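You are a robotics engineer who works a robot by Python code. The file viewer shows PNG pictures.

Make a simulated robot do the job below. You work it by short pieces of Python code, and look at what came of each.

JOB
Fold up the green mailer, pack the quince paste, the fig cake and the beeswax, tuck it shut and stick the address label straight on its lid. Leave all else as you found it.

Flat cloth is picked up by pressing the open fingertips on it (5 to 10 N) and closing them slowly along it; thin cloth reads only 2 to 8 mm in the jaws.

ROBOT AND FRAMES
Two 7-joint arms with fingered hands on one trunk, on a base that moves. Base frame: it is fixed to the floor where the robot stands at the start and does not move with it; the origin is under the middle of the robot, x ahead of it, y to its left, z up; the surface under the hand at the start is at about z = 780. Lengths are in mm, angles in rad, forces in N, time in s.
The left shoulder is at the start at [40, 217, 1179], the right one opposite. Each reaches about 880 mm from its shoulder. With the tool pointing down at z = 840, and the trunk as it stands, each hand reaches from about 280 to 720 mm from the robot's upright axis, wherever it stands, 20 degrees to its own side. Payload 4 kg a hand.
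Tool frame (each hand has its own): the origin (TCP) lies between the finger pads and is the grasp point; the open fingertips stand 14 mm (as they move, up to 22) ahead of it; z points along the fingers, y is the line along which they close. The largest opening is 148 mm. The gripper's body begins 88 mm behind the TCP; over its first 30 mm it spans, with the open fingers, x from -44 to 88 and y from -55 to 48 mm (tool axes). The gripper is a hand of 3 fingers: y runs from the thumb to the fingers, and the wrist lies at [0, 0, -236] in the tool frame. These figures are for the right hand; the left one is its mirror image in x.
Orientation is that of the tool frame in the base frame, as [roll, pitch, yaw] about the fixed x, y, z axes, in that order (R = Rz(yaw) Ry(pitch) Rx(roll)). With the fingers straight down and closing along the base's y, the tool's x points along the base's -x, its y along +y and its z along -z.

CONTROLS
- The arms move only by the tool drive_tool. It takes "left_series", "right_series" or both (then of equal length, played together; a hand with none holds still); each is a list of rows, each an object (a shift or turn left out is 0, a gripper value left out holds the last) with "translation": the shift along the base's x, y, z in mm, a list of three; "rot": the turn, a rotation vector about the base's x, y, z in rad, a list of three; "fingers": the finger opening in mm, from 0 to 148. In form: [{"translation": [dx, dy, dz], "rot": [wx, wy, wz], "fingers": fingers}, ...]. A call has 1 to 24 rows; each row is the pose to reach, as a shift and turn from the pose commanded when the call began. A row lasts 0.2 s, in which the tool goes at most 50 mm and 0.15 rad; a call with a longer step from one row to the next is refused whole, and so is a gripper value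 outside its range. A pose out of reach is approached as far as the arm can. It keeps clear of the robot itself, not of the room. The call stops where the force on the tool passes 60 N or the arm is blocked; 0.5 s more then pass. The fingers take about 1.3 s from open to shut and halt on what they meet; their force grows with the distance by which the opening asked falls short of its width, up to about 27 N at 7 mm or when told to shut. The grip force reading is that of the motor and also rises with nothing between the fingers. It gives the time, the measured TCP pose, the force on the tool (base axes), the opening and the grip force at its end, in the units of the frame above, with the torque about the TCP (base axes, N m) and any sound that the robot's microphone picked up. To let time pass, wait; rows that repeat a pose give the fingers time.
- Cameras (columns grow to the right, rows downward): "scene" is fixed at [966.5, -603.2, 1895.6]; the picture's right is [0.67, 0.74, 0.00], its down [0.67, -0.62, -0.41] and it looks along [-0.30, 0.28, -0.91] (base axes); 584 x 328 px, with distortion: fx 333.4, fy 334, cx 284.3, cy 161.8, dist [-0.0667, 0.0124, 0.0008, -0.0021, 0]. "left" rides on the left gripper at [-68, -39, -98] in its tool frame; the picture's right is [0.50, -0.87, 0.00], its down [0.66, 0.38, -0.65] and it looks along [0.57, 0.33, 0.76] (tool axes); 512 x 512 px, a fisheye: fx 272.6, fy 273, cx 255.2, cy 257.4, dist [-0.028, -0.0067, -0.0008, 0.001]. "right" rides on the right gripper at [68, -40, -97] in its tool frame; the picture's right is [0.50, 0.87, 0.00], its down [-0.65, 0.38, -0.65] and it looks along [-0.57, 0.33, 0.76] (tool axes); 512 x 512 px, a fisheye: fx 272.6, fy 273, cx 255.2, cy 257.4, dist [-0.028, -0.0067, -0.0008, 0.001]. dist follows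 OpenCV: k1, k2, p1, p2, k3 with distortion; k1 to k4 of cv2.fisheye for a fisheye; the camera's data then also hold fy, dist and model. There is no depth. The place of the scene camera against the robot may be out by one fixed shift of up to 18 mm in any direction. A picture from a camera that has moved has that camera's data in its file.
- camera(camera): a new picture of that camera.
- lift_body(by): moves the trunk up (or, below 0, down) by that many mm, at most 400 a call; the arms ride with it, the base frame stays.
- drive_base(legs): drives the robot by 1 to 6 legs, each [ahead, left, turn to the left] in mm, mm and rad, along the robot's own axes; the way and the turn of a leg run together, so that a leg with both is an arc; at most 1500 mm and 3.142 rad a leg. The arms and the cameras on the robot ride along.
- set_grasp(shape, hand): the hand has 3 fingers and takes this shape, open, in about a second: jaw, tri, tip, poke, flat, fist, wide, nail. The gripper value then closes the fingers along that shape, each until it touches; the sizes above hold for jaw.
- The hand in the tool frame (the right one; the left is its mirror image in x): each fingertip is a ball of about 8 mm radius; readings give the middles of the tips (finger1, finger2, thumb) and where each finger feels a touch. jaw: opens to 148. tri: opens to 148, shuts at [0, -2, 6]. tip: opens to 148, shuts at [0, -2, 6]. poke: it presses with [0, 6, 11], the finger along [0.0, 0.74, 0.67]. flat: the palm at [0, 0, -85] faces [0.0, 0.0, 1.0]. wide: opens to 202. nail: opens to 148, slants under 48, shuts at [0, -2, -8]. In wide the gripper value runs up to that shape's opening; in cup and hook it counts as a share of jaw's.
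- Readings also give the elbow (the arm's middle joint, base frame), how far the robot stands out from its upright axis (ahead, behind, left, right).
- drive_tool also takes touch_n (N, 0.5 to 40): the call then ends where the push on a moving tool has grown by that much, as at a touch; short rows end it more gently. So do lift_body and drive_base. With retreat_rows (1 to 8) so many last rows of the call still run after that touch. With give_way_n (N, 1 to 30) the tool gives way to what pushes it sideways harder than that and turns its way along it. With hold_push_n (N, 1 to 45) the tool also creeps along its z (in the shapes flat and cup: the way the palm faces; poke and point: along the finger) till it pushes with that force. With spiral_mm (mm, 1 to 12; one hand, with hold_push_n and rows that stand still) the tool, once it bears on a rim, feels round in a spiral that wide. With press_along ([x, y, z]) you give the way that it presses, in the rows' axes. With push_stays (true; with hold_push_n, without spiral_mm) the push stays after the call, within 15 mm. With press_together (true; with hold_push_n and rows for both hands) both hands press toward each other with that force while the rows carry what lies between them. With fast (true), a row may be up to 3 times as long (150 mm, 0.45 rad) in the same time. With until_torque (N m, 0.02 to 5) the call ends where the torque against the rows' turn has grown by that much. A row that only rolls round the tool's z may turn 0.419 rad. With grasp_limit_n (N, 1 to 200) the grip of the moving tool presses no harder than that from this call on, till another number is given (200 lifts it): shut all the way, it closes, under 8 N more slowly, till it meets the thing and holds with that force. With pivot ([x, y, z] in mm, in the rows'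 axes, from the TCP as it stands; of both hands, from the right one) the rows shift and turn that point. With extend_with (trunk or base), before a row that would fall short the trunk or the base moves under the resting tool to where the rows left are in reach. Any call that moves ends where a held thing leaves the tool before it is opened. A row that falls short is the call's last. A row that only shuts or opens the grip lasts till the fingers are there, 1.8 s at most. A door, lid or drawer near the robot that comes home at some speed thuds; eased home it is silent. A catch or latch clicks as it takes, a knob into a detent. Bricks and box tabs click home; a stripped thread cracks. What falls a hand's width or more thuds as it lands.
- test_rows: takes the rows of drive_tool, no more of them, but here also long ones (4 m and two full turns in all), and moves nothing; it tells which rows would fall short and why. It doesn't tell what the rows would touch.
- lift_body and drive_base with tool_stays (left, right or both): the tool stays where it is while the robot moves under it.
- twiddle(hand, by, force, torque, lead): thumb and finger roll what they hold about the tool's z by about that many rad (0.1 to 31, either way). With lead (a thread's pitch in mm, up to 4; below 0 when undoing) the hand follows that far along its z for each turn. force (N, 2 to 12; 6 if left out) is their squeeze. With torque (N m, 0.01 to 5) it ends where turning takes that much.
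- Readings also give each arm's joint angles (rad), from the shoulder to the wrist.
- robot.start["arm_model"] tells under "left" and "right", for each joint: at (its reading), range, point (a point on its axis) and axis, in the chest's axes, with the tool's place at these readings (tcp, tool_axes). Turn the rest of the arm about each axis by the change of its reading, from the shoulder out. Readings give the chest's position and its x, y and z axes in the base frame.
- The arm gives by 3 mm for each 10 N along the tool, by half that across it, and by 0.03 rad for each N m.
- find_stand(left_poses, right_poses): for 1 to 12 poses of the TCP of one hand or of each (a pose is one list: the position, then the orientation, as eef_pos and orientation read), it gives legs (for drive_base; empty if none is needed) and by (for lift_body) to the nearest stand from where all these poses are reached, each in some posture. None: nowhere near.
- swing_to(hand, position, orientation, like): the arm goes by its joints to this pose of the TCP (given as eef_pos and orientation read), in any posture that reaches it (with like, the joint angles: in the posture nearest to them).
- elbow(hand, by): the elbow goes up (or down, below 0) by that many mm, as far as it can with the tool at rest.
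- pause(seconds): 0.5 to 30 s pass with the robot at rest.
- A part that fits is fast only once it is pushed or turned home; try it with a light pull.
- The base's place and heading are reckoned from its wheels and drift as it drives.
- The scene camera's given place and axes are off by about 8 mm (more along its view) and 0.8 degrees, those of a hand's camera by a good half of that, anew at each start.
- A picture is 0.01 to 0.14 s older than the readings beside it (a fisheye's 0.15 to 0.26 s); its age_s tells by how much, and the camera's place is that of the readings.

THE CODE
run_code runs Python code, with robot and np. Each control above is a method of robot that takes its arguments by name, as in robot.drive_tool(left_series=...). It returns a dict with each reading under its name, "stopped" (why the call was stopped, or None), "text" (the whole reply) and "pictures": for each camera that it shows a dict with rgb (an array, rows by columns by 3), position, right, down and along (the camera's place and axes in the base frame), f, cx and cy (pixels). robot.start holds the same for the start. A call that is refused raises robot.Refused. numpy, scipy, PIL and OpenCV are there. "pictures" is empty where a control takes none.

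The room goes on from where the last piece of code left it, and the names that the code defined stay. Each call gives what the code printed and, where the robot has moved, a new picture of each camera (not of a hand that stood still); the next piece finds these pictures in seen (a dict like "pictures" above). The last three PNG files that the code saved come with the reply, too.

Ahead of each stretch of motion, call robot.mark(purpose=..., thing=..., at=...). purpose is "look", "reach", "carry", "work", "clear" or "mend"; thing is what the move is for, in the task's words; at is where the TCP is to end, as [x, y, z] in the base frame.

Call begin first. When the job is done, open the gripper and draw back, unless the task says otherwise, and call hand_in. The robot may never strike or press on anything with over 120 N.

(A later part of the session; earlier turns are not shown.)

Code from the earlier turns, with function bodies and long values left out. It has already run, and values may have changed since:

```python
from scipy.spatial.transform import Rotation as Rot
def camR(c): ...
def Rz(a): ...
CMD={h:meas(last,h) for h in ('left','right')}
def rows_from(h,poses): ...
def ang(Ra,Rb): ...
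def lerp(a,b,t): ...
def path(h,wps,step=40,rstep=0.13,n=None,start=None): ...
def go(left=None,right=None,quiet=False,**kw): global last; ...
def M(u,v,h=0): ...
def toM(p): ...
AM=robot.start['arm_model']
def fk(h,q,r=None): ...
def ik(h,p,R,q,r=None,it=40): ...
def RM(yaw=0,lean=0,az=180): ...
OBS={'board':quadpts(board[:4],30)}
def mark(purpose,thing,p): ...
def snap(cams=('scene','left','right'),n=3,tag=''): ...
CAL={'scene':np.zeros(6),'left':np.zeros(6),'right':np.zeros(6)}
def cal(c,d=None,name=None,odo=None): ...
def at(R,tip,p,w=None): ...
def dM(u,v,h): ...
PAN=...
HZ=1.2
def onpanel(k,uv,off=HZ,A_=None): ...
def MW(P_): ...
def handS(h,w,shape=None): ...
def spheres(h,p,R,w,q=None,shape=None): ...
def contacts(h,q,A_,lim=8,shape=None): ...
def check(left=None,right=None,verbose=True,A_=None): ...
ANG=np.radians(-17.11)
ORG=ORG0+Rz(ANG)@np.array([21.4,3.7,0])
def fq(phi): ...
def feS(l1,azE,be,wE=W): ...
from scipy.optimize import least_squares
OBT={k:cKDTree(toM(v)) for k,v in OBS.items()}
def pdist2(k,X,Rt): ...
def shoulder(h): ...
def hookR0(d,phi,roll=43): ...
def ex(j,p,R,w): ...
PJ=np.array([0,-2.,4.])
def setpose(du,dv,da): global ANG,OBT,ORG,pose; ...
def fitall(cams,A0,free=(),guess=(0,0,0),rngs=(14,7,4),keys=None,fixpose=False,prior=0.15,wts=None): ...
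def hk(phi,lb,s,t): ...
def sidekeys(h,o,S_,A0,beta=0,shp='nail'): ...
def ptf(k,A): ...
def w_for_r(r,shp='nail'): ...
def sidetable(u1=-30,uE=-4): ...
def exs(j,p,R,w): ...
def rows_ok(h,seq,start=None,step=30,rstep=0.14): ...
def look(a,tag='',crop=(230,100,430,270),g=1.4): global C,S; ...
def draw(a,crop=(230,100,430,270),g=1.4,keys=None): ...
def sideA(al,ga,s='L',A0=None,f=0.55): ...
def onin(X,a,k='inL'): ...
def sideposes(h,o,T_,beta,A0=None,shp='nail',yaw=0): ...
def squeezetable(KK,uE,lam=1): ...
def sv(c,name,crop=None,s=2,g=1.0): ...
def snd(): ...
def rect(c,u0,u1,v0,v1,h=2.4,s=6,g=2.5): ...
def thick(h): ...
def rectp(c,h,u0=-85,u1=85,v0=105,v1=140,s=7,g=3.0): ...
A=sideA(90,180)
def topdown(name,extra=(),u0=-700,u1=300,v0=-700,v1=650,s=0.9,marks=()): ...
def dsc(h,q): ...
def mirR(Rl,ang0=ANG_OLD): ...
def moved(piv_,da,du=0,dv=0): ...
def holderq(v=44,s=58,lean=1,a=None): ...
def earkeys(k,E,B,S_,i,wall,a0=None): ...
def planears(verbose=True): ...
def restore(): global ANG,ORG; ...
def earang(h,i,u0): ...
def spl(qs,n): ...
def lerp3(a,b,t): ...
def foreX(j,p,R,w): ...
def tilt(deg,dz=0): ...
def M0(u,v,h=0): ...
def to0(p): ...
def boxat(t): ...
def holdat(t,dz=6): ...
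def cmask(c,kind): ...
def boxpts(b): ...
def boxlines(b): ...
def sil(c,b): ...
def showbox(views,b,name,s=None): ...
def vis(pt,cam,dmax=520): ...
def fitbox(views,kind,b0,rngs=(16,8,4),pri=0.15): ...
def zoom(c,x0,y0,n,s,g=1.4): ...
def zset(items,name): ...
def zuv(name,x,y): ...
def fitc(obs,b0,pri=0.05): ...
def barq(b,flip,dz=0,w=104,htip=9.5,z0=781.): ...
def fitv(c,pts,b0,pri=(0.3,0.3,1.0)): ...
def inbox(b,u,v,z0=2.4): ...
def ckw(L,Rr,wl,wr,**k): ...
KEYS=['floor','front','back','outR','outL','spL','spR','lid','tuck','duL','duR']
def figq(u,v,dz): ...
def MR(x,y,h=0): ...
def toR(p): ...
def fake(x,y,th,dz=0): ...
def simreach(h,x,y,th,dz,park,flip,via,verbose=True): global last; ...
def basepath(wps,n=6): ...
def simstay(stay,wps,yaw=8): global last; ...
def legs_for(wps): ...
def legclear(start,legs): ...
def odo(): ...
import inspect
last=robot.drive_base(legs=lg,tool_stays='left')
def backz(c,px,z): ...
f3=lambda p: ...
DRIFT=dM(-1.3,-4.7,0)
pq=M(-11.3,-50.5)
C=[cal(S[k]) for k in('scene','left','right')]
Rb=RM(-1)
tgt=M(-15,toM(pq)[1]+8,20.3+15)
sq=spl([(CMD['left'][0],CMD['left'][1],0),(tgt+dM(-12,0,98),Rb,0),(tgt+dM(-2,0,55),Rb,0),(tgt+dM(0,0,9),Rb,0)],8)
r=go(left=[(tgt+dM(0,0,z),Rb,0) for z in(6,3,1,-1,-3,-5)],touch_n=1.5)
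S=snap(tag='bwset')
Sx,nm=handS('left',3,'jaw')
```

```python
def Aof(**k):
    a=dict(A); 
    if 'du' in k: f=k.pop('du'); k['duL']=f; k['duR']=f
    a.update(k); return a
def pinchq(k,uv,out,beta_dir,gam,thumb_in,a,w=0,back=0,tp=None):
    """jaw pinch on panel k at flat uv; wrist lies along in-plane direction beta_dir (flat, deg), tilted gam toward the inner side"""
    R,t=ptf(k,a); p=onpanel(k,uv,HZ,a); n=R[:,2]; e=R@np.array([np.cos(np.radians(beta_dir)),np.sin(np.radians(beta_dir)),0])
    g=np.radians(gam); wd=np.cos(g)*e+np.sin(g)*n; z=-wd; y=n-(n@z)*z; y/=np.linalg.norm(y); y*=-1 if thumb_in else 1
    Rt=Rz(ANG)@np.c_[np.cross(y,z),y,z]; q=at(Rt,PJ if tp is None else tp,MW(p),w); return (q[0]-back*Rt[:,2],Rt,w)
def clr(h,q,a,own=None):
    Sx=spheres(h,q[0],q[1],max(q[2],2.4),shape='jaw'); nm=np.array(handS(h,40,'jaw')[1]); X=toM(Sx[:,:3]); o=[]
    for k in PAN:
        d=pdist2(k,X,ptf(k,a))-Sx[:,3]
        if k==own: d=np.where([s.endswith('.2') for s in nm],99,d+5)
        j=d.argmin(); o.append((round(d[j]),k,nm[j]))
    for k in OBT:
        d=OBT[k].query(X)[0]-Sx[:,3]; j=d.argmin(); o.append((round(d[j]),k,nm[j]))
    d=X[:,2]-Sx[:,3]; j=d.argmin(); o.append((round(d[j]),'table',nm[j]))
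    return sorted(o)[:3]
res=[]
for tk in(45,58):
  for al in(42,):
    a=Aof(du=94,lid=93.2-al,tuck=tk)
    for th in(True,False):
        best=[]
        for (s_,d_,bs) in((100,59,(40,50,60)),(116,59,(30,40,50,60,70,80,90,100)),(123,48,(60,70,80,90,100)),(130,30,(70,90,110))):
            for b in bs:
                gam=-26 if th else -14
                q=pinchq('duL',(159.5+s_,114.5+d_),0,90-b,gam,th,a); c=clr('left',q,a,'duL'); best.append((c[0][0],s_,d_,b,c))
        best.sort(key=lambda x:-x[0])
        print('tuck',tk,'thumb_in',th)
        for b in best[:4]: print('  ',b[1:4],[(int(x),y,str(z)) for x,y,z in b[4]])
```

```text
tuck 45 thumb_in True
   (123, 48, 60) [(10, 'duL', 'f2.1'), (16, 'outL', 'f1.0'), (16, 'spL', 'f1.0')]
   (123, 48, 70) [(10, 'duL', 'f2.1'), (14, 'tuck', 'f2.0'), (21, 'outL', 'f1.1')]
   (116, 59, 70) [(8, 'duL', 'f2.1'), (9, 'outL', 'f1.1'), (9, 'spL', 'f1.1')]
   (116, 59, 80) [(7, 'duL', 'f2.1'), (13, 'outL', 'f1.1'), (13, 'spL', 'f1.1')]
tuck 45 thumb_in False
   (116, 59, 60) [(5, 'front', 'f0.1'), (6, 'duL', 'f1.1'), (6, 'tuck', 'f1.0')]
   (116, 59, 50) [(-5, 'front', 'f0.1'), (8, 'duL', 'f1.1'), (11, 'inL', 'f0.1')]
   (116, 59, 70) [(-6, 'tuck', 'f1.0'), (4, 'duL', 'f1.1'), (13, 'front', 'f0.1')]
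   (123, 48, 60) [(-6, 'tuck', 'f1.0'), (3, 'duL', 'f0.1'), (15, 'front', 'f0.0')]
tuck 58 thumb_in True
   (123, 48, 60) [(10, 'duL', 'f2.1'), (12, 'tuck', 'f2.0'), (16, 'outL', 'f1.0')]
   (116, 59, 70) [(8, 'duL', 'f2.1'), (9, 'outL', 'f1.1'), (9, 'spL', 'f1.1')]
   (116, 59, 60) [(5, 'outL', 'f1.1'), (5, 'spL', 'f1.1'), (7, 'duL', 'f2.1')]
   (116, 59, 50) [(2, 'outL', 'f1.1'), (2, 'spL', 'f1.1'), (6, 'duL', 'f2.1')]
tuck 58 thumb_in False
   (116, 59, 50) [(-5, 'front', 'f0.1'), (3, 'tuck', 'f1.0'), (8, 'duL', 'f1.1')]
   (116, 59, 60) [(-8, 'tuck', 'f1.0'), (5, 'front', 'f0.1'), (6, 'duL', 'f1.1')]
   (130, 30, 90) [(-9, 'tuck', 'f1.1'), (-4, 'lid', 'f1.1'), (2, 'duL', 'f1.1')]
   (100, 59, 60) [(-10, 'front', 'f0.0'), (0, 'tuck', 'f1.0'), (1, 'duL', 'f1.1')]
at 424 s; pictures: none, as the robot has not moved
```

```python
TV=-20
def tuckq(th,ta,gam,w=0,back=0,t=61,side=-25,pre=0,a0=None):
    a=dict(a0 or A); a['lid']=th; a['tuck']=ta
    q=pinchq('tuck',(317+t,TV),0,side,gam,True,a,w,back)
    hg=MW(onpanel('lid',(159.5,TV),HZ,a)); p=MW(onpanel('tuck',(317+t,TV),HZ,a)); e=(hg-p)/np.linalg.norm(hg-p)
    return (q[0]+pre*e,q[1],w),a
def flapq(h,a,gam,w=0,back=0,sd=(122,48),beta=63):
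    sg=1 if h=='left' else -1
    return pinchq('duL' if sg>0 else 'duR',(159.5+sd[0],sg*(114.5+sd[1])),0,sg*(90-beta),gam,True,a,w,back)
qR0=tuckq(0,0,15,34,42)[0]
qL0=flapq('left',A,13,34,62)
pl=CMD['left'][0]; Rl=CMD['left'][1]
Lp=[(pl,Rl,68),(pl+dM(-3,3,45),Rl,68),(pl+dM(-14,25,105),lerp((pl,Rl),qL0,0.1)[1],60),(M(-15,95,215),lerp((pl,Rl),qL0,0.5)[1],45),qL0]
sL=spl(Lp,18)
pr_,Rr=CMD['right']
sR=spl([(pr_,Rr,96),(M(-50,-170,275),lerp((pr_,Rr),qR0,0.4)[1],65),(qR0[0]+dM(-45,-35,6),lerp((pr_,Rr),qR0,0.85)[1],40),qR0],18)
check(sL,sR,A_=A)
print(toM(qR0[0]).round(),toM(qL0[0]).round())
for h,s_ in(('left',sL),('right',sR)):
    print(max(ang(a[1],b[1]) for a,b in zip(s_,s_[1:])),max(np.linalg.norm(a[0]-b[0]) for a,b in zip(s_,s_[1:])))
print(robot.test_rows(left_series=rows_from('left',sL),right_series=rows_from('right',sR))['text'][:300])
# the bend itself
KT=[(0,0,15),(8,2,17),(16,5,19),(19,12,17),(16,28,8),(14,45,-2),(12,65,-13),(12,88,-24)]
for k in KT:
    q,a=tuckq(*k); print(k,toM(q[0]).round(),(-(Rz(-ANG)@q[1])[:,2]).round(2),[(int(x),y,str(z)) for x,y,z in clr('right',q,a,'tuck')])
sT=rows_ok('right',[tuckq(*k)[0] for k in KT],start=qR0)
check([qL0],sR+sT)
```

```text
18 rows {'l -ik': (-0.1, 17), 'l table': (52, 0, 'f2.2'), 'l lid': (12, 0, 'cam'), 'r -ik': (-1.1, 17), 'r table': (173, 0, 'f1.2'), 'hands': (52, 1, 'body-236', 'cam'), 'r tuck': (9, 17, 'f1.2')}
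  left [ 1.82  0.68 -1.55  1.2  -1.69  1.66 -2.96] elbow [-204.  420.  400.]
  right [ 2.04  0.18 -1.84  0.81 -1.36  1.62 -2.98] elbow [-204. -256.  483.]
[ 89. -39. 340.] [ 80. 192. 261.]
0.09742112420541373 30.35716534750961
0.07973784452954939 21.784015276385034
every row is in reach
left fingertips at the last pose, as now bent (base frame): [[824.0, 33.0, 1051.0], [834.0, 66.0, 1034.0], [779.0, 59.0, 1032.0]]
right fingertips at the last pose, as now bent (base frame): [[788.0, -137.0, 1142.0], [758.0, -218.0, 1101.0], [698.0, -142.0, 1106.0]]
(0, 0, 15) [ 98. -22. 303.] [-0.21 -0.41  0.89] [(1, 'tuck', 'f1.1'), (49, 'lid', 'f2.2'), (93, 'duR', 'f1.1')]
(8, 2, 17) [ 64. -22. 302.] [-0.39 -0.4   0.83] [(0, 'tuck', 'f1.1'), (49, 'lid', 'f2.2'), (93, 'duR', 'f1.1')]
(16, 5, 19) [ 30. -22. 296.] [-0.57 -0.4   0.72] [(-1, 'tuck', 'f1.1'), (49, 'lid', 'f2.2'), (93, 'duR', 'f1.1')]
(19, 12, 17) [ 12. -22. 290.] [-0.66 -0.4   0.63] [(0, 'tuck', 'f1.1'), (49, 'lid', 'f2.2'), (93, 'duR', 'f1.1')]
(16, 28, 8) [  8. -22. 284.] [-0.69 -0.42  0.59] [(4, 'tuck', 'f1.1'), (48, 'lid', 'f1.2'), (92, 'duR', 'f1.1')]
(14, 45, -2) [  3. -22. 273.] [-0.73 -0.42  0.54] [(7, 'tuck', 'f1.1'), (47, 'lid', 'f1.2'), (91, 'duR', 'f1.1')]
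(12, 65, -13) [ -1. -21. 257.] [-0.79 -0.41  0.46] [(10, 'tuck', 'f2.1'), (46, 'lid', 'f1.2'), (90, 'duR', 'f1.1')]
(12, 88, -24) [ -3. -21. 232.] [-0.87 -0.39  0.31] [(7, 'tuck', 'f2.1'), (45, 'lid', 'f1.2'), (88, 'duR', 'f1.1')]
32 rows {'l -ik': (-0.0, 0), 'l table': (240, 0, 'f1.2'), 'r -ik': (-174.9, 31), 'r table': (173, 0, 'f1.2'), 'hands': (123, 20, 'cam', 'cam')}
  left [ 1.83  0.68 -1.57  1.2  -1.66  1.65 -2.96] elbow [-205.  420.  403.]
  right [ 2.18  0.3  -2.35  2.38 -2.84  1.39 -1.28] elbow [-232. -307.  511.]
at 424 s; pictures: scene
```

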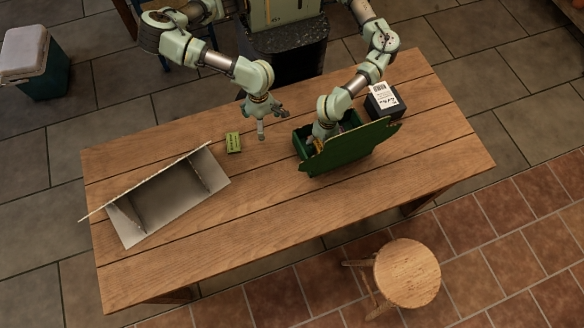

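```python
for h in('left','right'):
    print(h,np.round(AM[h]['range'],2).tolist(),np.round(last[h+'_joint angles'],2),last.get(h+" joints allow a turn about the tool's z of"))
q=np.array(last['right_joint angles'])
for i,p in enumerate(sR+sT):
    q,ep,er=ik('right',p[0],p[1],q)
    if i%3==0 or i>17: print(i,q.round(2),round(ep),round(er,2))
q=np.array(last['left_joint angles'])
for i,p in enumerate(sL):
    q,ep,er=ik('left',p[0],p[1],q)
    if i%3==2: print(i,q.round(2),round(ep),round(er,2))
```

```text
left [[-1.15, 2.97], [-0.4, 2.57], [-2.57, 2.57], [0.03, 2.51], [-2.86, 2.86], [-2.86, 2.86], [-3.0, 3.0]] [ 1.53  0.1  -1.67  1.27 -2.13  1.75 -0.9 ] [2.094, -4.189]
right [[-1.15, 2.97], [-0.4, 2.57], [-2.57, 2.57], [0.03, 2.51], [-2.86, 2.86], [-2.86, 2.86], [-3.0, 3.0]] [ 2.22  0.7  -2.21  1.92 -1.59  1.49 -1.19] None
0 [ 2.22  0.67 -2.19  1.87 -1.58  1.49 -1.28] 0 0.0
3 [ 2.25  0.64 -2.13  1.8  -1.54  1.5  -1.52] 0 0.0
6 [ 2.27  0.59 -2.06  1.69 -1.49  1.51 -1.79] 0 0.0
9 [ 2.26  0.52 -2.    1.54 -1.44  1.52 -2.06] 0 0.0
12 [ 2.21  0.42 -1.93  1.34 -1.4   1.53 -2.36] 0 0.0
15 [ 2.13  0.3  -1.88  1.07 -1.36  1.56 -2.7 ] 0 0.0
18 [ 2.01  0.17 -1.83  0.82 -1.36  1.57 -2.96] 0 0.0
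19 [ 1.98  0.16 -1.83  0.83 -1.37  1.53 -2.94] 0 0.0
20 [ 2.01  0.28 -1.82  1.14 -1.42  1.32 -2.69] 0 0.0
21 [ 2.05  0.36 -1.83  1.38 -1.52  1.16 -2.48] 0 0.0
22 [ 2.09  0.42 -1.86  1.59 -1.66  1.02 -2.24] 0 0.0
23 [ 2.13  0.46 -1.91  1.78 -1.87  0.92 -1.98] 0 0.0
24 [ 2.14  0.48 -1.93  1.88 -2.03  0.89 -1.83] 0 0.0
25 [ 2.14  0.5  -1.95  1.97 -2.21  0.89 -1.69] 0 0.0
26 [ 2.13  0.51 -1.97  2.03 -2.36  0.88 -1.65] 0 0.0
27 [ 2.11  0.52 -2.    2.11 -2.57  0.93 -1.6 ] 0 0.0
28 [ 2.08  0.51 -2.01  2.15 -2.73  0.98 -1.58] 0 0.0
29 [ 2.02  0.52 -1.99  2.19 -2.84  1.08 -1.62] 4 0.02
30 [ 1.98  0.5  -2.02  2.26 -2.84  1.24 -1.62] 53 0.26
31 [ 2.18  0.3  -2.35  2.38 -2.84  1.39 -1.28] 119 0.55
2 [ 1.68  0.17 -1.63  1.4  -2.07  1.84 -0.98] 0 0.0
5 [ 1.79  0.34 -1.6   1.61 -2.03  1.82 -1.19] 0 0.0
8 [ 1.82  0.52 -1.58  1.71 -1.99  1.75 -1.5 ] 0 0.0
11 [ 1.83  0.65 -1.56  1.67 -1.92  1.66 -1.91] 0 0.0
14 [ 1.82  0.71 -1.55  1.5  -1.81  1.62 -2.39] 0 0.0
17 [ 1.82  0.68 -1.55  1.2  -1.69  1.66 -2.96] 0 0.0
at 424 s; pictures: none, as the robot has not moved
```

```python
def tq2(th,ta,gam,thumb_in,side,TV,w=0,back=0,t=61,pre=0,a0=None,roll=0):
    a=dict(a0 or A); a['lid']=th; a['tuck']=ta
    q=pinchq('tuck',(317+t,TV),0,side,gam,thumb_in,a,w,back)
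    hg=MW(onpanel('lid',(159.5,TV),HZ,a)); p=MW(onpanel('tuck',(317+t,TV),HZ,a)); e=(hg-p)/np.linalg.norm(hg-p)
    return (q[0]+pre*e,q[1],w),a
def simq(h,seq,q0=None):
    q=np.array(last[h+'_joint angles']) if q0 is None else q0; rg=np.array(AM[h]['range']); Q=[];E=[]
    for p in seq:
        q,ep,er=ik(h,p[0],p[1],q); Q.append(q); E.append(ep+100*er)
    Q=np.array(Q); return Q,np.array(E),np.minimum(Q-rg[:,0],rg[:,1]-Q).min(0)
TH=[(0,0,0),(8,2,0),(16,5,0),(19,12,.05),(16,28,.25),(14,45,.48),(12,65,.72),(12,88,1)]
for thumb_in in(False,True):
  for side,tv in((-10,-30),(-25,-50),(-40,-70),(-55,-92),(-70,-97)):
    g0,g1=(15,-25) if thumb_in else (24,-13)
    t_=61 if side>-50 else 55
    q0=tq2(0,0,g0,thumb_in,side,tv,34,42,t_)[0]
    sr=path('right',[q0]); qs=[tq2(th,ta,g0+(g1-g0)*f,thumb_in,side,tv,t=t_) for th,ta,f in TH]
    st=rows_ok('right',[q for q,a in qs],start=q0)
    Q,E,m=simq('right',sr+st)
    print(thumb_in,side,tv,'err %.0f'%E.max(),'marg',m.round(2)[3:],'end',Q[-1].round(2),'n',len(sr),len(st),'clr',min(min([c for c in clr('right',q,a,'tuck') if c[1]!='tuck']) for q,a in qs)[:2])
```

```text
False -10 -30 err 109 marg [0.17 0.02 1.17 0.24] end [ 2.4  -0.38 -2.55  2.35 -2.84  1.7   2.77] n 14 14 clr (47, 'lid')
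False -25 -50 err 213 marg [0.02 0.02 1.06 0.3 ] end [ 2.39 -0.38 -2.55  2.49 -2.84  1.8   2.7 ] n 15 15 clr (45, 'lid')
False -40 -70 err 2 marg [0.31 0.02 1.34 1.23] end [ 0.83  0.72 -0.82  2.21 -2.84  0.87  0.32] n 16 17 clr (44, 'lid')
False -55 -92 err 0 marg [0.53 1.34 1.3  1.82] end [ 1.78  0.9  -2.07  1.98 -1.24 -0.23 -0.31] n 17 17 clr (38, 'lid')
False -70 -97 err 0 marg [0.66 1.35 1.25 1.7 ] end [ 1.23  0.89 -1.24  1.73 -0.91  0.62 -1.31] n 18 18 clr (28, 'board')
True -10 -30 err 76 marg [0.21 0.02 1.01 0.02] end [ 2.41 -0.17 -2.55  2.3  -2.84  1.4  -0.68] n 12 14 clr (47, 'lid')
True -25 -50 err 142 marg [0.15 0.02 1.21 0.02] end [ 1.94  0.57 -2.06  2.36 -2.84  1.35 -1.69] n 12 14 clr (45, 'lid')
True -40 -70 err 3 marg [0.31 0.02 1.38 0.02] end [ 1.51  0.84 -1.54  2.2  -2.84  0.84 -2.31] n 12 17 clr (44, 'lid')
True -55 -92 err 29 marg [0.52 0.83 1.43 0.02] end [ 1.79  0.9  -1.89  2.   -2.04  0.23 -2.81] n 12 17 clr (38, 'lid')
True -70 -97 err 105 marg [0.62 1.27 1.44 0.02] end [ 1.15  0.81 -0.94  1.78 -1.58  0.98 -2.98] n 13 18 clr (35, 'lid')
at 424 s; pictures: none, as the robot has not moved
```

```python
def lead(q,k,a,deg):
    """turn the hand about the pinch point, round the panel's crease, in the folding sense"""
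    a2=dict(a); a2[k]=a[k]+deg; D=Rz(ANG)@ptf(k,a2)[0]@ptf(k,a)[0].T@Rz(-ANG); return D
def pq2(k,uv,beta,gam,thumb_in,a,w=0,back=0,ld=0,pre=0):
    q=pinchq(k,uv,0,beta,gam,thumb_in,a,w,0); R=lead(q,k,a,ld)@q[1]; p=MW(onpanel(k,uv,HZ,a))
    hg=MW(onpanel('lid',(159.5,0),HZ,a)); e=hg-p; vv=dM(0,1,0); e-=(e@vv)*vv; e/=np.linalg.norm(e)
    q=at(R,PJ,p+pre*e,w); return (q[0]-back*R[:,2],R,w)
def TQ(th,ta,gam,ld,w=0,back=0,pre=0):
    a=Aof(lid=th,tuck=ta); return pq2('tuck',(317+54,96),62,gam,False,a,w,back,ld,pre),a
TH=[(0,0,14,0,0),(7,4,14,8,1),(13,12,12,10,1.5),(14,28,7,9,1.5),(13,45,2,6,1.5),(12,65,-4,3,1.5),(12,88,-10,0,1.5)]
qT0=TQ(0,0,14,0,36,40)[0]
Lp=[(pl,Rl,68),(pl+dM(-3,3,45),Rl,68),(pl+dM(-22,25,110),lerp((pl,Rl),qT0,0.08)[1],60),(M(-25,85,225),lerp((pl,Rl),qT0,0.5)[1],45),(qT0[0]+dM(-35,10,-6),lerp((pl,Rl),qT0,0.88)[1],38),qT0]
sL=spl(Lp,20)
qs=[TQ(th,ta,g,ld,pre=pr) for th,ta,g,ld,pr in TH]
sT=rows_ok('left',[q for q,a in qs],start=qT0)
Q,E,m=simq('left',sL+sT); print(E.max().round(),m.round(2),Q[len(sL)-1].round(2),Q[-1].round(2),len(sT),np.abs(Q[:,5]).min().round(2))
print(max(ang(a[1],b[1]) for a,b in zip(sL,sL[1:])))
for q,a in qs: print(toM(q[0]).round(),(-(Rz(-ANG)@q[1])[:,2]).round(2),[(int(x),y,str(z)) for x,y,z in clr('left',q,a,'tuck')])
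check(sL,None,A_=A)
TREST=56
def FQ(h,th,ph,gam,ld,w=0,back=0,pre=0,sd=(122,48),beta=63):
    sg=1 if h=='left' else -1; k='duL' if sg>0 else 'duR'; a=Aof(lid=th,du=ph,tuck=TREST)
    return pq2(k,(159.5+sd[0],sg*(114.5+sd[1])),sg*(90-beta),gam,True,a,w,back,ld,pre),a
FH=[(0,0,8,12,0),(6,5,8,14,1),(9,20,2,12,1.5),(8,45,-8,6,1.5),(8,70,-17,2,1.5),(10,93,-25,0,1.5),(22,94,-25,0,1.5),(36,94,-25,0,1.5),(51,94,-25,0,1.5)]
for h in('left','right'):
    q0=FQ(h,0,0,8,12,32,40)[0]
    if h=='left': sa=path(h,[q0],start=sT[-1]); qq=Q[-1]
    else: sa=path(h,[q0]); qq=None
    qs2=[FQ(h,th,ph,g,ld,pre=pr) for th,ph,g,ld,pr in FH]
    sF=rows_ok(h,[q for q,a in qs2],start=q0)
    Q2,E2,m2=simq(h,sa+sF,qq); print(h,E2.max().round(),m2.round(2),Q2[len(sa)-1].round(2),Q2[-1].round(2),len(sa),len(sF),np.abs(Q2[:,5]).min().round(2))
    if h=='right':
        check(None,sa+sF)
        for q,a in qs2: print(toM(q[0]).round(),(-(Rz(-ANG)@q[1])[:,2]).round(2),[(int(x),y,str(z)) for x,y,z in clr(h,q,a,'duR')])
```

```text
0.0 [1.28 0.5  0.9  0.55 0.76 0.93 2.07] [ 1.4   0.67 -0.85  1.24 -1.63  1.54  0.31] [ 0.76  0.85 -0.64  1.97 -1.71  0.66 -0.67] 16 0.66
0.11307211906579362
[ 93.  99. 294.] [-0.22  0.86  0.47] [(11, 'tuck', 'f2.1'), (37, 'lid', 'f0.2'), (42, 'duL', 'f0.2')]
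[ 63.  99. 291.] [-0.36  0.86  0.37] [(10, 'tuck', 'f2.1'), (34, 'lid', 'f0.1'), (38, 'duL', 'f0.1')]
[ 34.  99. 284.] [-0.42  0.86  0.28] [(10, 'tuck', 'f2.1'), (33, 'lid', 'f0.1'), (37, 'duL', 'f0.1')]
[ 18.  99. 275.] [-0.43  0.88  0.22] [(10, 'tuck', 'f2.1'), (34, 'lid', 'f0.1'), (37, 'duL', 'f0.1')]
[ 11.  99. 264.] [-0.43  0.88  0.2 ] [(11, 'tuck', 'f0.1'), (35, 'lid', 'f0.2'), (38, 'duL', 'f0.1')]
[  7. 100. 249.] [-0.44  0.88  0.17] [(10, 'tuck', 'f1.1'), (36, 'lid', 'f0.2'), (38, 'duL', 'f0.2')]
[  5. 100. 227.] [-0.48  0.87  0.12] [(9, 'tuck', 'f1.1'), (35, 'duL', 'f0.0'), (37, 'lid', 'f0.2')]
20 rows {'l -ik': (-0.0, 0), 'l table': (56, 0, 'f2.2'), 'hands': (70, 0, 'body-236', 'cam')}
  left [ 1.4   0.67 -0.85  1.24 -1.63  1.54  0.31] elbow [-198.  423.  294.]
left 221.0 [0.83 0.02 0.02 0.02 0.02 0.85 0.21] [ 1.69  0.64 -1.35  1.2  -1.91  1.78 -2.79] [ 2.13 -0.38 -2.55  2.49 -2.84  2.01  1.49] 15 21 0.75
right 246.0 [0.78 0.87 0.38 0.02 0.02 1.38 0.07] [ 1.94  0.49 -1.93  1.03 -1.32  1.48 -2.93] [ 1.1   0.91 -1.47  2.49 -2.84  1.42 -0.4 ] 10 21 0.79
31 rows {'r -ik': (-246.3, 30), 'r table': (90, 30, 'f1.0'), 'hands': (3, 24, 'body-236', 'f2.0')}
  right [ 1.1   0.91 -1.47  2.49 -2.84  1.42 -0.4 ] elbow [-322. -485.  214.]
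[  92. -165.  206.] [-0.18 -0.41  0.89] [(1, 'duR', 'f1.1'), (33, 'lid', 'f0.1'), (38, 'tuck', 'f0.1')]
[  75. -165.  205.] [-0.32 -0.38  0.87] [(0, 'duR', 'f1.1'), (34, 'lid', 'f0.1'), (36, 'tuck', 'cam')]
[  56. -162.  202.] [-0.36 -0.37  0.86] [(2, 'duR', 'f1.1'), (34, 'lid', 'f0.2'), (39, 'tuck', 'f0.1')]
[  41. -151.  201.] [-0.34 -0.39  0.86] [(7, 'duR', 'f1.1'), (32, 'lid', 'f0.2'), (32, 'tuck', 'f2.0')]
[  29. -134.  200.] [-0.39 -0.41  0.82] [(9, 'duR', 'f2.1'), (20, 'tuck', 'f2.0'), (31, 'lid', 'f0.2')]
[  21. -115.  197.] [-0.53 -0.4   0.75] [(8, 'duR', 'f2.1'), (12, 'tuck', 'f2.0'), (30, 'lid', 'f0.2')]
[  -2. -115.  181.] [-0.68 -0.39  0.62] [(8, 'duR', 'f2.1'), (11, 'tuck', 'f2.0'), (30, 'lid', 'f0.2')]
[ -23. -115.  158.] [-0.81 -0.39  0.44] [(8, 'duR', 'f2.1'), (11, 'tuck', 'f2.0'), (30, 'lid', 'f0.2')]
[ -40. -115.  127.] [-0.89 -0.39  0.22] [(8, 'duR', 'f2.1'), (11, 'tuck', 'f2.0'), (17, 'outR', 'f1.0')]
at 424 s; pictures: none, as the robot has not moved
```

```python
def flapkeys(h,sd,beta,thend,gend=-26):
    FH=[(0,0,8,12,0),(6,5,8,14,1),(9,20,2,12,1.5),(8,45,-8,6,1.5),(8,70,-17,2,1.5),(10,93,gend,0,1.5),(22,94,gend,0,1.5),((22+thend)/2,94,gend,0,1.5),(thend,94,gend,0,1.5)]
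    return [FQ(h,th,ph,g,ld,pre=pr,sd=sd,beta=beta) for th,ph,g,ld,pr in FH]
for TREST in(48,56):
  for sd,beta,te in(((122,48),63,44),((118,56),70,44),((116,59),76,44),((116,59),82,44),((116,59),76,48),((108,60),76,44)):
    h='right'; q0=FQ(h,0,0,8,12,32,40,sd=sd,beta=beta)[0]; ks=flapkeys(h,sd,beta,te)
    sa=path(h,[q0]); sF=rows_ok(h,[q for q,a in ks],start=q0); Q2,E2,m2=simq(h,sa+sF)
    t=robot.test_rows(right_series=rows_from(h,[q0]+[q for q,a in ks]))['text'] if TREST==48 else ''
    print(TREST,sd,beta,te,'err %.0f'%E2.max(),Q2[-1].round(2),[(int(x),y,str(z)) for x,y,z in clr(h,*ks[-1],'duR')],t[:150].replace('\n',' '))
```

```text
48 (122, 48) 63 44 err 139 [ 0.89  0.85 -1.11  2.41 -2.84  1.27 -0.65] [(8, 'duR', 'f2.1'), (21, 'tuck', 'f2.0'), (30, 'lid', 'f0.2')] right hand would fall short: row 7, 8, 9, 10 (row 7: the arm would meet the other arm; short by 10.0 mm and 0.157 rad; another posture of the arm reac
48 (118, 56) 70 44 err 98 [ 1.05  0.87 -1.26  2.37 -2.84  1.24 -0.54] [(7, 'duR', 'f2.1'), (20, 'tuck', 'f2.0'), (30, 'outR', 'f1.1')] right hand would fall short: row 7, 8, 9, 10 (row 7: the arm would meet the other arm; short by 11.0 mm and 0.175 rad; another posture of the arm reac
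48 (116, 59) 76 44 err 55 [ 1.22  0.88 -1.42  2.32 -2.84  1.18 -0.44] [(6, 'duR', 'f2.1'), (16, 'tuck', 'f2.0'), (29, 'outR', 'f1.1')] right hand would fall short: row 7, 8, 9, 10 (row 7: the arm would meet the other arm; short by 16.0 mm and 0.244 rad; another posture of the arm reac
48 (116, 59) 82 44 err 12 [ 1.53  0.87 -1.74  2.28 -2.84  1.03 -0.23] [(6, 'duR', 'f2.1'), (7, 'tuck', 'f2.0'), (31, 'inR', 'f1.2')] right hand would fall short: row 7, 8 (row 7: the arm would meet the other arm; short by 24.0 mm and 0.367 rad; another posture of the arm reaches the
48 (116, 59) 76 48 err 92 [ 1.05  0.88 -1.29  2.36 -2.84  1.22 -0.52] [(6, 'duR', 'f2.1'), (16, 'tuck', 'f2.0'), (19, 'outR', 'f1.1')] right hand would fall short: row 7, 8, 9, 10 (row 7: the arm would meet the other arm; short by 16.0 mm and 0.244 rad; another posture of the arm reac
48 (108, 60) 76 44 err 55 [ 1.18  0.87 -1.39  2.3  -2.84  1.17 -0.47] [(3, 'duR', 'f2.1'), (19, 'tuck', 'f2.0'), (22, 'outR', 'f1.1')] right hand would fall short: row 7, 8, 9, 10 (row 7: the arm would meet the other arm; short by 11.0 mm and 0.157 rad; another posture of the arm reac
56 (122, 48) 63 44 err 139 [ 0.89  0.85 -1.11  2.41 -2.84  1.27 -0.65] [(8, 'duR', 'f2.1'), (12, 'tuck', 'f2.0'), (30, 'lid', 'f0.2')] 
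56 (118, 56) 70 44 err 98 [ 1.05  0.87 -1.26  2.37 -2.84  1.24 -0.54] [(7, 'duR', 'f2.1'), (12, 'tuck', 'f2.0'), (30, 'outR', 'f1.1')] 
56 (116, 59) 76 44 err 55 [ 1.22  0.88 -1.42  2.32 -2.84  1.18 -0.44] [(6, 'duR', 'f2.1'), (7, 'tuck', 'f2.0'), (29, 'outR', 'f1.1')] 
56 (116, 59) 82 44 err 12 [ 1.53  0.87 -1.74  2.28 -2.84  1.03 -0.23] [(0, 'tuck', 'f2.0'), (6, 'duR', 'f2.1'), (31, 'inR', 'f1.2')] 
56 (116, 59) 76 48 err 92 [ 1.05  0.88 -1.29  2.36 -2.84  1.22 -0.52] [(6, 'duR', 'f2.1'), (7, 'tuck', 'f2.0'), (19, 'outR', 'f1.1')] 
56 (108, 60) 76 44 err 55 [ 1.18  0.87 -1.39  2.3  -2.84  1.17 -0.47] [(3, 'duR', 'f2.1'), (11, 'tuck', 'f2.0'), (22, 'outR', 'f1.1')]
at 424 s; pictures: scene
```

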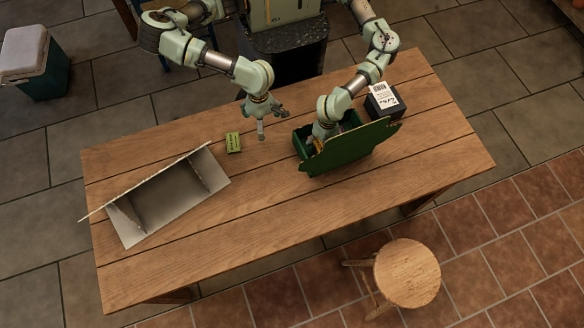

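```python
def ikopt(h,p,R,q0,ez=None,r=None,wq=0.02):
    rg=np.array(AM[h]['range'])
    def f(q):
        tp,tR,pts,axs=fk(h,q,r); o=[(p-tp)/30,Rot.from_matrix(R@tR.T).as_rotvec()*10,(q-q0)*wq]
        m=np.minimum(q-rg[:,0],rg[:,1]-q); o.append(np.maximum(0.4-m,0)*0.6)
        if ez is not None: o.append([(pts[3][2]-781-ez)/300])
        return np.concatenate(o)
    s=least_squares(f,np.clip(q0,rg[:,0]+0.011,rg[:,1]-0.011),bounds=(rg[:,0]+0.01,rg[:,1]-0.01)); tp,tR,pts,_=fk(h,s.x,r)
    return s.x,np.linalg.norm(p-tp)+100*ang(R,tR),toM(pts[3])
TREST=50
h='right'
for sd,beta,te in(((118,56),70,44),((116,59),76,44)):
    ks=flapkeys(h,sd,beta,te); q=np.array([1.94,0.49,-1.93,1.03,-1.32,1.48,-2.9])
    for (k,a) in ks:
        q,e,el=ikopt(h,k[0],k[1],q); print(a['lid'],a['duR'],q.round(2),round(e),el.round())
    for ez in(350,280,210,140,70):
        q2,e,el=ikopt(h,k[0],k[1],q,ez); print('   ez',ez,q2.round(2),round(e),el.round())
```

```text
0 0 [ 1.84  0.43 -1.81  1.   -1.57  1.57 -2.89] 1 [-204. -348.  408.]
6 5 [ 1.85  0.57 -1.77  1.33 -1.7   1.39 -2.5 ] 0 [-226. -391.  407.]
9 20 [ 1.85  0.62 -1.76  1.47 -1.75  1.36 -2.19] 0 [-236. -407.  406.]
8 45 [ 1.83  0.63 -1.72  1.5  -1.71  1.38 -1.89] 0 [-238. -412.  401.]
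8 70 [ 1.79  0.68 -1.66  1.63 -1.76  1.3  -1.42] 0 [-244. -424.  387.]
10 93 [ 1.7   0.73 -1.57  1.82 -1.97  1.18 -0.86] 0 [-252. -439.  362.]
22 94 [ 1.58  0.81 -1.54  2.09 -2.38  1.13 -0.58] 0 [-270. -463.  329.]
33.0 94 [ 1.32  0.86 -1.39  2.25 -2.78  1.2  -0.53] 1 [-289. -473.  266.]
44 94 [ 0.65  0.74 -0.67  2.27 -2.85  1.25 -1.1 ] 24 [-353. -446.  114.]
   ez 350 [ 0.84  0.85 -0.92  2.27 -2.85  1.15 -0.87] 25 [-338. -472.  165.]
   ez 280 [ 0.78  0.82 -0.84  2.27 -2.85  1.18 -0.94] 24 [-343. -465.  149.]
   ez 210 [ 0.72  0.79 -0.76  2.27 -2.85  1.21 -1.01] 24 [-347. -458.  134.]
   ez 140 [ 0.67  0.75 -0.69  2.27 -2.85  1.24 -1.08] 24 [-351. -449.  119.]
   ez 70 [ 0.62  0.72 -0.63  2.27 -2.85  1.27 -1.14] 24 [-356. -441.  106.]
0 0 [ 1.88  0.37 -1.91  0.96 -1.57  1.6  -2.91] 1 [-199. -328.  421.]
6 5 [ 1.91  0.5  -1.87  1.29 -1.69  1.43 -2.52] 0 [-220. -371.  426.]
9 20 [ 1.91  0.55 -1.86  1.41 -1.72  1.42 -2.23] 0 [-228. -386.  426.]
8 45 [ 1.89  0.56 -1.82  1.42 -1.65  1.45 -1.95] 0 [-229. -391.  419.]
8 70 [ 1.85  0.62 -1.75  1.53 -1.64  1.36 -1.5 ] 0 [-236. -408.  405.]
10 93 [ 1.77  0.7  -1.67  1.74 -1.8   1.18 -0.92] 0 [-247. -430.  381.]
22 94 [ 1.68  0.79 -1.64  2.02 -2.19  1.08 -0.61] 0 [-267. -457.  352.]
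33.0 94 [ 1.55  0.85 -1.62  2.2  -2.61  1.07 -0.41] 0 [-281. -473.  317.]
44 94 [ 0.91  0.83 -0.98  2.28 -2.85  1.26 -0.83] 13 [-324. -467.  176.]
   ez 350 [ 1.15  0.89 -1.28  2.27 -2.85  1.13 -0.6 ] 15 [-311. -482.  230.]
   ez 280 [ 1.05  0.87 -1.16  2.27 -2.85  1.18 -0.69] 14 [-316. -477.  208.]
   ez 210 [ 0.96  0.85 -1.04  2.27 -2.85  1.23 -0.78] 13 [-321. -471.  186.]
   ez 140 [ 0.87  0.81 -0.93  2.27 -2.85  1.28 -0.87] 13 [-326. -463.  165.]
   ez 70 [ 0.8   0.78 -0.83  2.27 -2.85  1.32 -0.96] 13 [-331. -455.  147.]
at 424 s; pictures: none, as the robot has not moved
```

```python
real=dict(last); o=odo(); print(o, last['chest position'], toR(ORG))
def simq2(h,seq,q0,r):
    q=np.array(q0); rg=np.array(AM[h]['range']); Q=[];E=[]
    for p in seq:
        q,ep,er=ik(h,p[0],p[1],q,r); Q.append(q); E.append(ep+100*er)
    Q=np.array(Q); return Q,np.array(E),np.minimum(Q-rg[:,0],rg[:,1]-Q).min(0)
for bx in(-70,-90,-110):
  fr=fake(bx,10,np.radians(1.5))
  Q,E,m=simq2('left',sL+sT,last['left_joint angles'],fr); print('bx',bx,'tuck',E.max().round(),m.round(2))
  for sd,beta,te in(((122,48),63,44),((118,56),70,44),((116,59),76,44)):
    for h in('left','right'):
        q0=FQ(h,0,0,8,12,32,40,sd=sd,beta=beta)[0]; ks=flapkeys(h,sd,beta,te)
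        sa=path(h,[q0],start=sT[-1] if h=='left' else None); sF=rows_ok(h,[q for q,a in ks],start=q0)
        Q2,E2,m2=simq2(h,sa+sF,Q[-1] if h=='left' else last['right_joint angles'],fr)
        print('  ',h,beta,'err %.0f'%E2.max(),m2.round(2),Q2[-1].round(2))
```

```text
(np.float64(-18.981636293032206), np.float64(7.257236639316801), np.float64(-0.916732472209318)) [156.6, 90.3, 1105.0] [542.54  13.46   0.  ]
bx -70 tuck 0.0 [1.26 0.29 0.87 0.67 0.82 0.91 1.74]
   left 63 err 150 [1.18 0.72 0.9  0.25 0.02 1.05 0.02] [ 1.15  0.82 -1.38  2.26 -2.84  1.23 -0.43]
   right 63 err 76 [0.83 0.7  0.36 0.33 0.02 1.1  0.02] [ 0.73  0.76 -0.83  2.19 -2.84  1.12 -0.89]
   left 70 err 96 [1.14 0.64 0.75 0.31 0.02 0.97 0.02] [ 1.21  0.81 -1.42  2.2  -2.84  1.17 -0.41]
   right 70 err 49 [0.83 0.62 0.35 0.33 0.02 1.03 0.02] [ 0.98  0.85 -1.13  2.16 -2.84  1.09 -0.66]
   left 76 err 47 [1.09 0.56 0.64 0.31 0.02 0.91 0.02] [ 1.32  0.81 -1.52  2.15 -2.84  1.11 -0.36]
   right 76 err 47 [0.83 0.55 0.35 0.25 0.02 0.98 0.02] [ 1.29  0.89 -1.49  2.12 -2.84  0.98 -0.42]
bx -90 tuck 0.0 [1.25 0.2  0.85 0.28 0.84 0.89 1.58]
   left 63 err 127 [1.19 0.57 0.88 0.25 0.02 1.   0.02] [ 1.08  0.78 -1.28  2.17 -2.84  1.15 -0.5 ]
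   right 63 err 61 [0.86 0.59 0.36 0.21 0.02 1.03 0.02] [ 0.75  0.73 -0.82  2.1  -2.84  1.07 -0.92]
   left 70 err 79 [1.16 0.52 0.75 0.2  0.02 0.92 0.02] [ 1.19  0.79 -1.38  2.12 -2.84  1.11 -0.45]
   right 70 err 58 [0.86 0.56 0.35 0.19 0.02 1.01 0.02] [ 1.04  0.84 -1.18  2.08 -2.84  1.02 -0.64]
   left 76 err 48 [1.11 0.47 0.59 0.08 0.02 0.85 0.02] [ 1.35  0.79 -1.54  2.07 -2.84  1.04 -0.36]
   right 76 err 64 [0.86 0.55 0.35 0.24 0.02 0.98 0.02] [ 1.38  0.87 -1.59  2.05 -2.84  0.89 -0.36]
bx -110 tuck 16.0 [1.23 0.04 0.78 0.08 0.91 0.78 1.33]
   left 63 err 107 [1.19 0.53 0.79 0.07 0.02 0.96 0.02] [ 1.05  0.75 -1.21  2.08 -2.84  1.09 -0.56]
   right 63 err 70 [0.88 0.6  0.36 0.19 0.02 1.05 0.02] [ 0.78  0.71 -0.83  2.02 -2.84  1.02 -0.94]
   left 70 err 63 [1.14 0.49 0.62 0.05 0.02 0.92 0.02] [ 1.2   0.76 -1.37  2.03 -2.84  1.05 -0.47]
   right 70 err 73 [0.89 0.55 0.35 0.2  0.02 1.04 0.02] [ 1.11  0.82 -1.25  2.   -2.84  0.94 -0.6 ]
   left 76 err 54 [1.08 0.46 0.47 0.06 0.02 0.9  0.02] [ 1.42  0.76 -1.62  1.99 -2.84  0.95 -0.3 ]
   right 76 err 77 [0.89 0.53 0.35 0.21 0.02 0.98 0.02] [ 1.49  0.83 -1.72  1.97 -2.84  0.79 -0.27]
at 424 s; pictures: none, as the robot has not moved
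```

```python
TREST=0
def FQ(h,th,ph,gam,ld,w=0,back=0,pre=0,sd=(119,50),beta=72):
    sg=1 if h=='left' else -1; k='duL' if sg>0 else 'duR'; a=Aof(lid=th,du=ph,tuck=0)
    return pq2(k,(159.5+sd[0],sg*(114.5+sd[1])),sg*(90-beta),gam,False,a,w,back,ld,pre),a
FH=[(0,0,18,6,0),(6,5,17,12,1),(9,20,12,12,1.5),(8,45,3,6,1.5),(7,70,-4,0,1.5),(6,100,-12,-6,1.5)]
fm=lambda c:[(int(x),y,str(z)) for x,y,z in c]
PRE={}; SF={}; QE={}
for h in('left','right'):
    q0=FQ(h,0,0,18,6,34,38)[0]; PRE[h]=q0
    if h=='left':
        Lp=[(pl,Rl,68),(pl+dM(-3,3,45),Rl,68),(pl+dM(-20,25,110),lerp((pl,Rl),q0,0.08)[1],60),(M(-15,95,215),lerp((pl,Rl),q0,0.55)[1],45),(q0[0]+dM(-32,-4,4),lerp((pl,Rl),q0,0.9)[1],38),q0]
        sa=sL=spl(Lp,19)
    else:
        sa=sR=spl([(pr_,Rr,96),(M(-35,-205,225),lerp((pr_,Rr),q0,0.45)[1],62),(q0[0]+dM(-32,-5,3),lerp((pr_,Rr),q0,0.88)[1],40),q0],19)
    ks=[FQ(h,th,ph,g,ld,pre=pr) for th,ph,g,ld,pr in FH]
    SF[h]=sF=rows_ok(h,[q for q,a in ks],start=q0)
    Q2,E2,m2=simq(h,sa+sF); QE[h]=Q2[-1]; print(h,E2.max().round(),m2.round(2),Q2[len(sa)-1].round(2),Q2[-1].round(2),len(sF),max(ang(a[1],b[1]) for a,b in zip(sa,sa[1:])))
    if h=='right':
        for q,a in ks: print(toM(q[0]).round(),(-(Rz(-ANG)@q[1])[:,2]).round(2),fm(clr(h,q,a,'duR')))
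check(sL,sR,A_=A); check(sL+SF['left'],sR+SF['right'])
for side in(62,52):
  def TQ(th,ta,gam,ld,w=0,back=0,pre=0):
    a=Aof(lid=th,tuck=ta,du=70); return pq2('tuck',(317+55,95),side,gam,False,a,w,back,ld,pre),a
  qs=[TQ(th,ta,g,ld,pre=pr) for th,ta,g,ld,pr in TH]
  qT0=TQ(0,0,14,0,36,40)[0]; s0=path('left',[qT0],start=SF['left'][-1]); sT=rows_ok('left',[q for q,a in qs],start=qT0)
  Q,E,m=simq('left',s0+sT,QE['left']); print(side,E.max().round(),m.round(2),Q[-1].round(2),len(s0))
  for q,a in qs[::2]: print('  ',toM(q[0]).round(),fm(clr('left',q,a,'tuck')))
```

```text
left 0.0 [1.23 0.5  0.9  0.78 0.21 0.73 1.01] [ 1.63  0.64 -1.24  1.4  -2.21  1.88  0.38] [ 1.42  0.52 -1.03  1.73 -2.66  2.14  1.99] 15 0.11115169204090719
right 0.0 [0.77 0.83 0.37 0.67 1.21 1.36 0.62] [ 2.06  0.49 -2.08  1.27 -1.38  1.27  0.38] [ 2.12  0.43 -2.14  1.65 -1.59  1.04  2.38] 15 0.09972008190525282
[  88. -165.  203.] [-0.29 -0.26  0.92] [(8, 'duR', 'f2.1'), (27, 'lid', 'f1.1'), (32, 'tuck', 'f1.1')]
[  71. -164.  201.] [-0.41 -0.2   0.89] [(8, 'duR', 'f2.1'), (24, 'lid', 'f1.1'), (27, 'tuck', 'f1.0')]
[  52. -161.  199.] [-0.43 -0.15  0.89] [(7, 'duR', 'f1.1'), (24, 'lid', 'f1.1'), (25, 'tuck', 'f1.0')]
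[  37. -149.  198.] [-0.35 -0.15  0.92] [(6, 'duR', 'f1.1'), (25, 'lid', 'f1.1'), (25, 'tuck', 'f1.0')]
[  28. -130.  199.] [-0.33 -0.17  0.93] [(5, 'duR', 'f1.1'), (24, 'tuck', 'f1.0'), (26, 'lid', 'f1.1')]
[  29. -105.  200.] [-0.36 -0.19  0.91] [(2, 'duR', 'f0.1'), (19, 'tuck', 'f1.0'), (23, 'lid', 'f1.1')]
19 rows {'l -ik': (-0.3, 7), 'l table': (55, 0, 'f1.2'), 'r -ik': (-0.0, 0), 'r table': (167, 0, 'f0.2'), 'hands': (74, 0, 'body-236', 'cam')}
  left [ 1.63  0.64 -1.24  1.4  -2.21  1.88  0.38] elbow [-188.  407.  354.]
  right [ 2.06  0.49 -2.08  1.27 -1.38  1.27  0.38] elbow [-236. -369.  469.]
34 rows {'l -ik': (-0.3, 7), 'l table': (55, 0, 'f1.2'), 'r -ik': (-0.2, 21), 'r table': (167, 0, 'f0.2'), 'hands': (74, 0, 'body-236', 'cam')}
  left [ 1.42  0.52 -1.03  1.73 -2.66  2.14  1.99] elbow [-171.  370.  289.]
  right [ 2.12  0.43 -2.14  1.65 -1.59  1.04  2.38] elbow [-236. -349.  489.]
62 0.0 [1.57 0.95 1.58 0.54 0.24 0.8  1.09] [ 0.66  0.74 -0.45  1.97 -1.84  0.85 -0.72] 12
   [ 93.  98. 295.] [(11, 'tuck', 'f2.1'), (38, 'lid', 'f0.2'), (43, 'duL', 'f0.1')]
   [ 34.  98. 285.] [(9, 'tuck', 'f2.1'), (34, 'lid', 'f0.1'), (37, 'duL', 'f0.1')]
   [ 10.  98. 265.] [(10, 'tuck', 'f0.1'), (27, 'duL', 'f0.1'), (36, 'lid', 'f0.2')]
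   [  4.  99. 227.] [(1, 'duL', 'f0.1'), (9, 'tuck', 'f1.1'), (38, 'lid', 'f0.2')]
52 0.0 [1.5  0.94 1.57 0.4  0.24 0.79 1.1 ] [ 0.69  0.82 -0.61  2.11 -2.27  0.65 -0.14] 12
   [ 93.  98. 295.] [(10, 'tuck', 'f2.1'), (39, 'lid', 'f0.2'), (45, 'duL', 'f0.2')]
   [ 34.  98. 286.] [(8, 'tuck', 'f2.1'), (36, 'lid', 'f0.2'), (42, 'duL', 'f0.2')]
   [ 10.  98. 265.] [(11, 'tuck', 'f2.1'), (33, 'duL', 'f0.1'), (38, 'lid', 'f0.2')]
   [  4.  98. 227.] [(4, 'duL', 'f0.1'), (9, 'tuck', 'f1.1'), (40, 'lid', 'f0.2')]
at 424 s; pictures: none, as the robot has not moved
```

```python
def FQ(h,th,ph,gam,ld,w=0,back=0,pre=0,sd=(119,50),beta=68):
    sg=1 if h=='left' else -1; k='duL' if sg>0 else 'duR'; a=Aof(lid=th,du=ph,tuck=0)
    return pq2(k,(159.5+sd[0],sg*(114.5+sd[1])),sg*(90-beta),gam,False,a,w,back,ld,pre),a
q0=FQ('left',0,0,18,6,34,38)[0]
Lp=[(pl,Rl,68),(pl+dM(-3,3,45),Rl,68),(pl+dM(-20,25,110),lerp((pl,Rl),q0,0.08)[1],60),(M(-15,95,215),lerp((pl,Rl),q0,0.55)[1],45),(q0[0]+dM(-32,-4,4),lerp((pl,Rl),q0,0.9)[1],38),q0]
sL=spl(Lp,19)
q1=FQ('right',0,0,18,6,34,38)[0]
sR=spl([(pr_,Rr,96),(M(-35,-205,225),lerp((pr_,Rr),q1,0.45)[1],62),(q1[0]+dM(-32,-5,3),lerp((pr_,Rr),q1,0.88)[1],40),q1],19)
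check(sL,sR,A_=A)
mark('clear','beeswax',pl)
r=go(left=[(pl,Rl,68)])
mark('reach','dust flaps of the green mailer',q0[0])
r=go(sL,sR,grasp_limit_n=200)
look(A,'flpre')
x=fitall(C[1:],A,free=('back','lid','duL','duR'),keys=KEYS,rngs=(10,6,4))
x=fitall(C,A,free=('back','lid','duL','duR'),keys=KEYS,rngs=(10,6,4))
```

```text
19 rows {'l -ik': (-0.0, 0), 'l table': (55, 0, 'f1.2'), 'r -ik': (-0.0, 0), 'r table': (166, 0, 'f0.2'), 'hands': (74, 0, 'body-236', 'cam')}
  left [ 1.59  0.67 -1.19  1.42 -2.18  1.83  0.4 ] elbow [-194.  417.  343.]
  right [ 2.05  0.53 -2.06  1.28 -1.33  1.22  0.37] elbow [-241. -382.  462.]
t 425.4 stopped: None
  left [651.8, -128.1, 817.4] [3.14, 0.007, 2.795] F [0.3, -0.2, 0.4] T [0.0, 0.0, 0.01] w 67.8 g 0.1
  | left_mean force: [0.08, 0.08, -0.04]
  | right_mean force: [-0.05, 0.19, 0.06]
  | left joints allow a turn about the tool's z of: [2.094, -4.189]
  | stops so far: 2
t 430.6 stopped: None
  left [804.6, 39.4, 1019.0] [-2.886, -0.379, -1.769] F [-1.1, -0.2, -1.3] T [-0.01, -0.03, 0.0] w 32.4 g 0.1
  right [690.5, -294.6, 1018.0] [-2.891, 0.377, -2.025] F [0.8, -0.3, 0.3] T [-0.01, 0.03, 0.02] w 34.7 g 0.1
  | left joints allow a turn about the tool's z of: [3.491, -2.967]
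  | right joints allow a turn about the tool's z of: [2.793, -3.316]
  | stops so far: 2
shift [ 0.72 -2.84 -0.45] {'back': 82.6, 'lid': 6.4, 'duL': 0.9, 'duR': 1.2} med 0.63 {'l:floor': 23, 'l:front': 26, 'l:back': 3, 'l:outR': 15, 'l:outL': 39, 'l:spL': 12, 'l:spR': 13, 'l:lid': 5, 'l:tuck': 12, 'l:duL': 4, 'l:duR': 10, 'r:floor': 22, 'r:front': 21, 'r:back': 5, 'r:outR': 38, 'r:spR': 6, 'r:lid': 5, 'r:tuck': 21, 'r:duR': 2}
shift [ 0.65 -1.84 -0.25] {'back': 87.5, 'lid': -1.0, 'duL': 1.1, 'duR': 0.4} med 0.83 {'s:floor': 45, 's:front': 35, 's:back': 44, 's:outR': 14, 's:outL': 21, 's:spL': 10, 's:lid': 11, 's:tuck': 30, 's:duL': 23, 's:duR': 13, 'l:floor': 23, 'l:front': 28, 'l:outR': 15, 'l:outL': 33, 'l:spL': 12, 'l:spR': 13, 'l:lid': 6, 'l:tuck': 3, 'l:duR': 10, 'r:floor': 22, 'r:front': 17, 'r:outR': 39, 'r:spL': 1, 'r:spR': 4, 'r:lid': 6, 'r:tuck': 22, 'r:duR': 11}
at 431 s; pictures: scene, right, left, b.png, c.png, a.png
```

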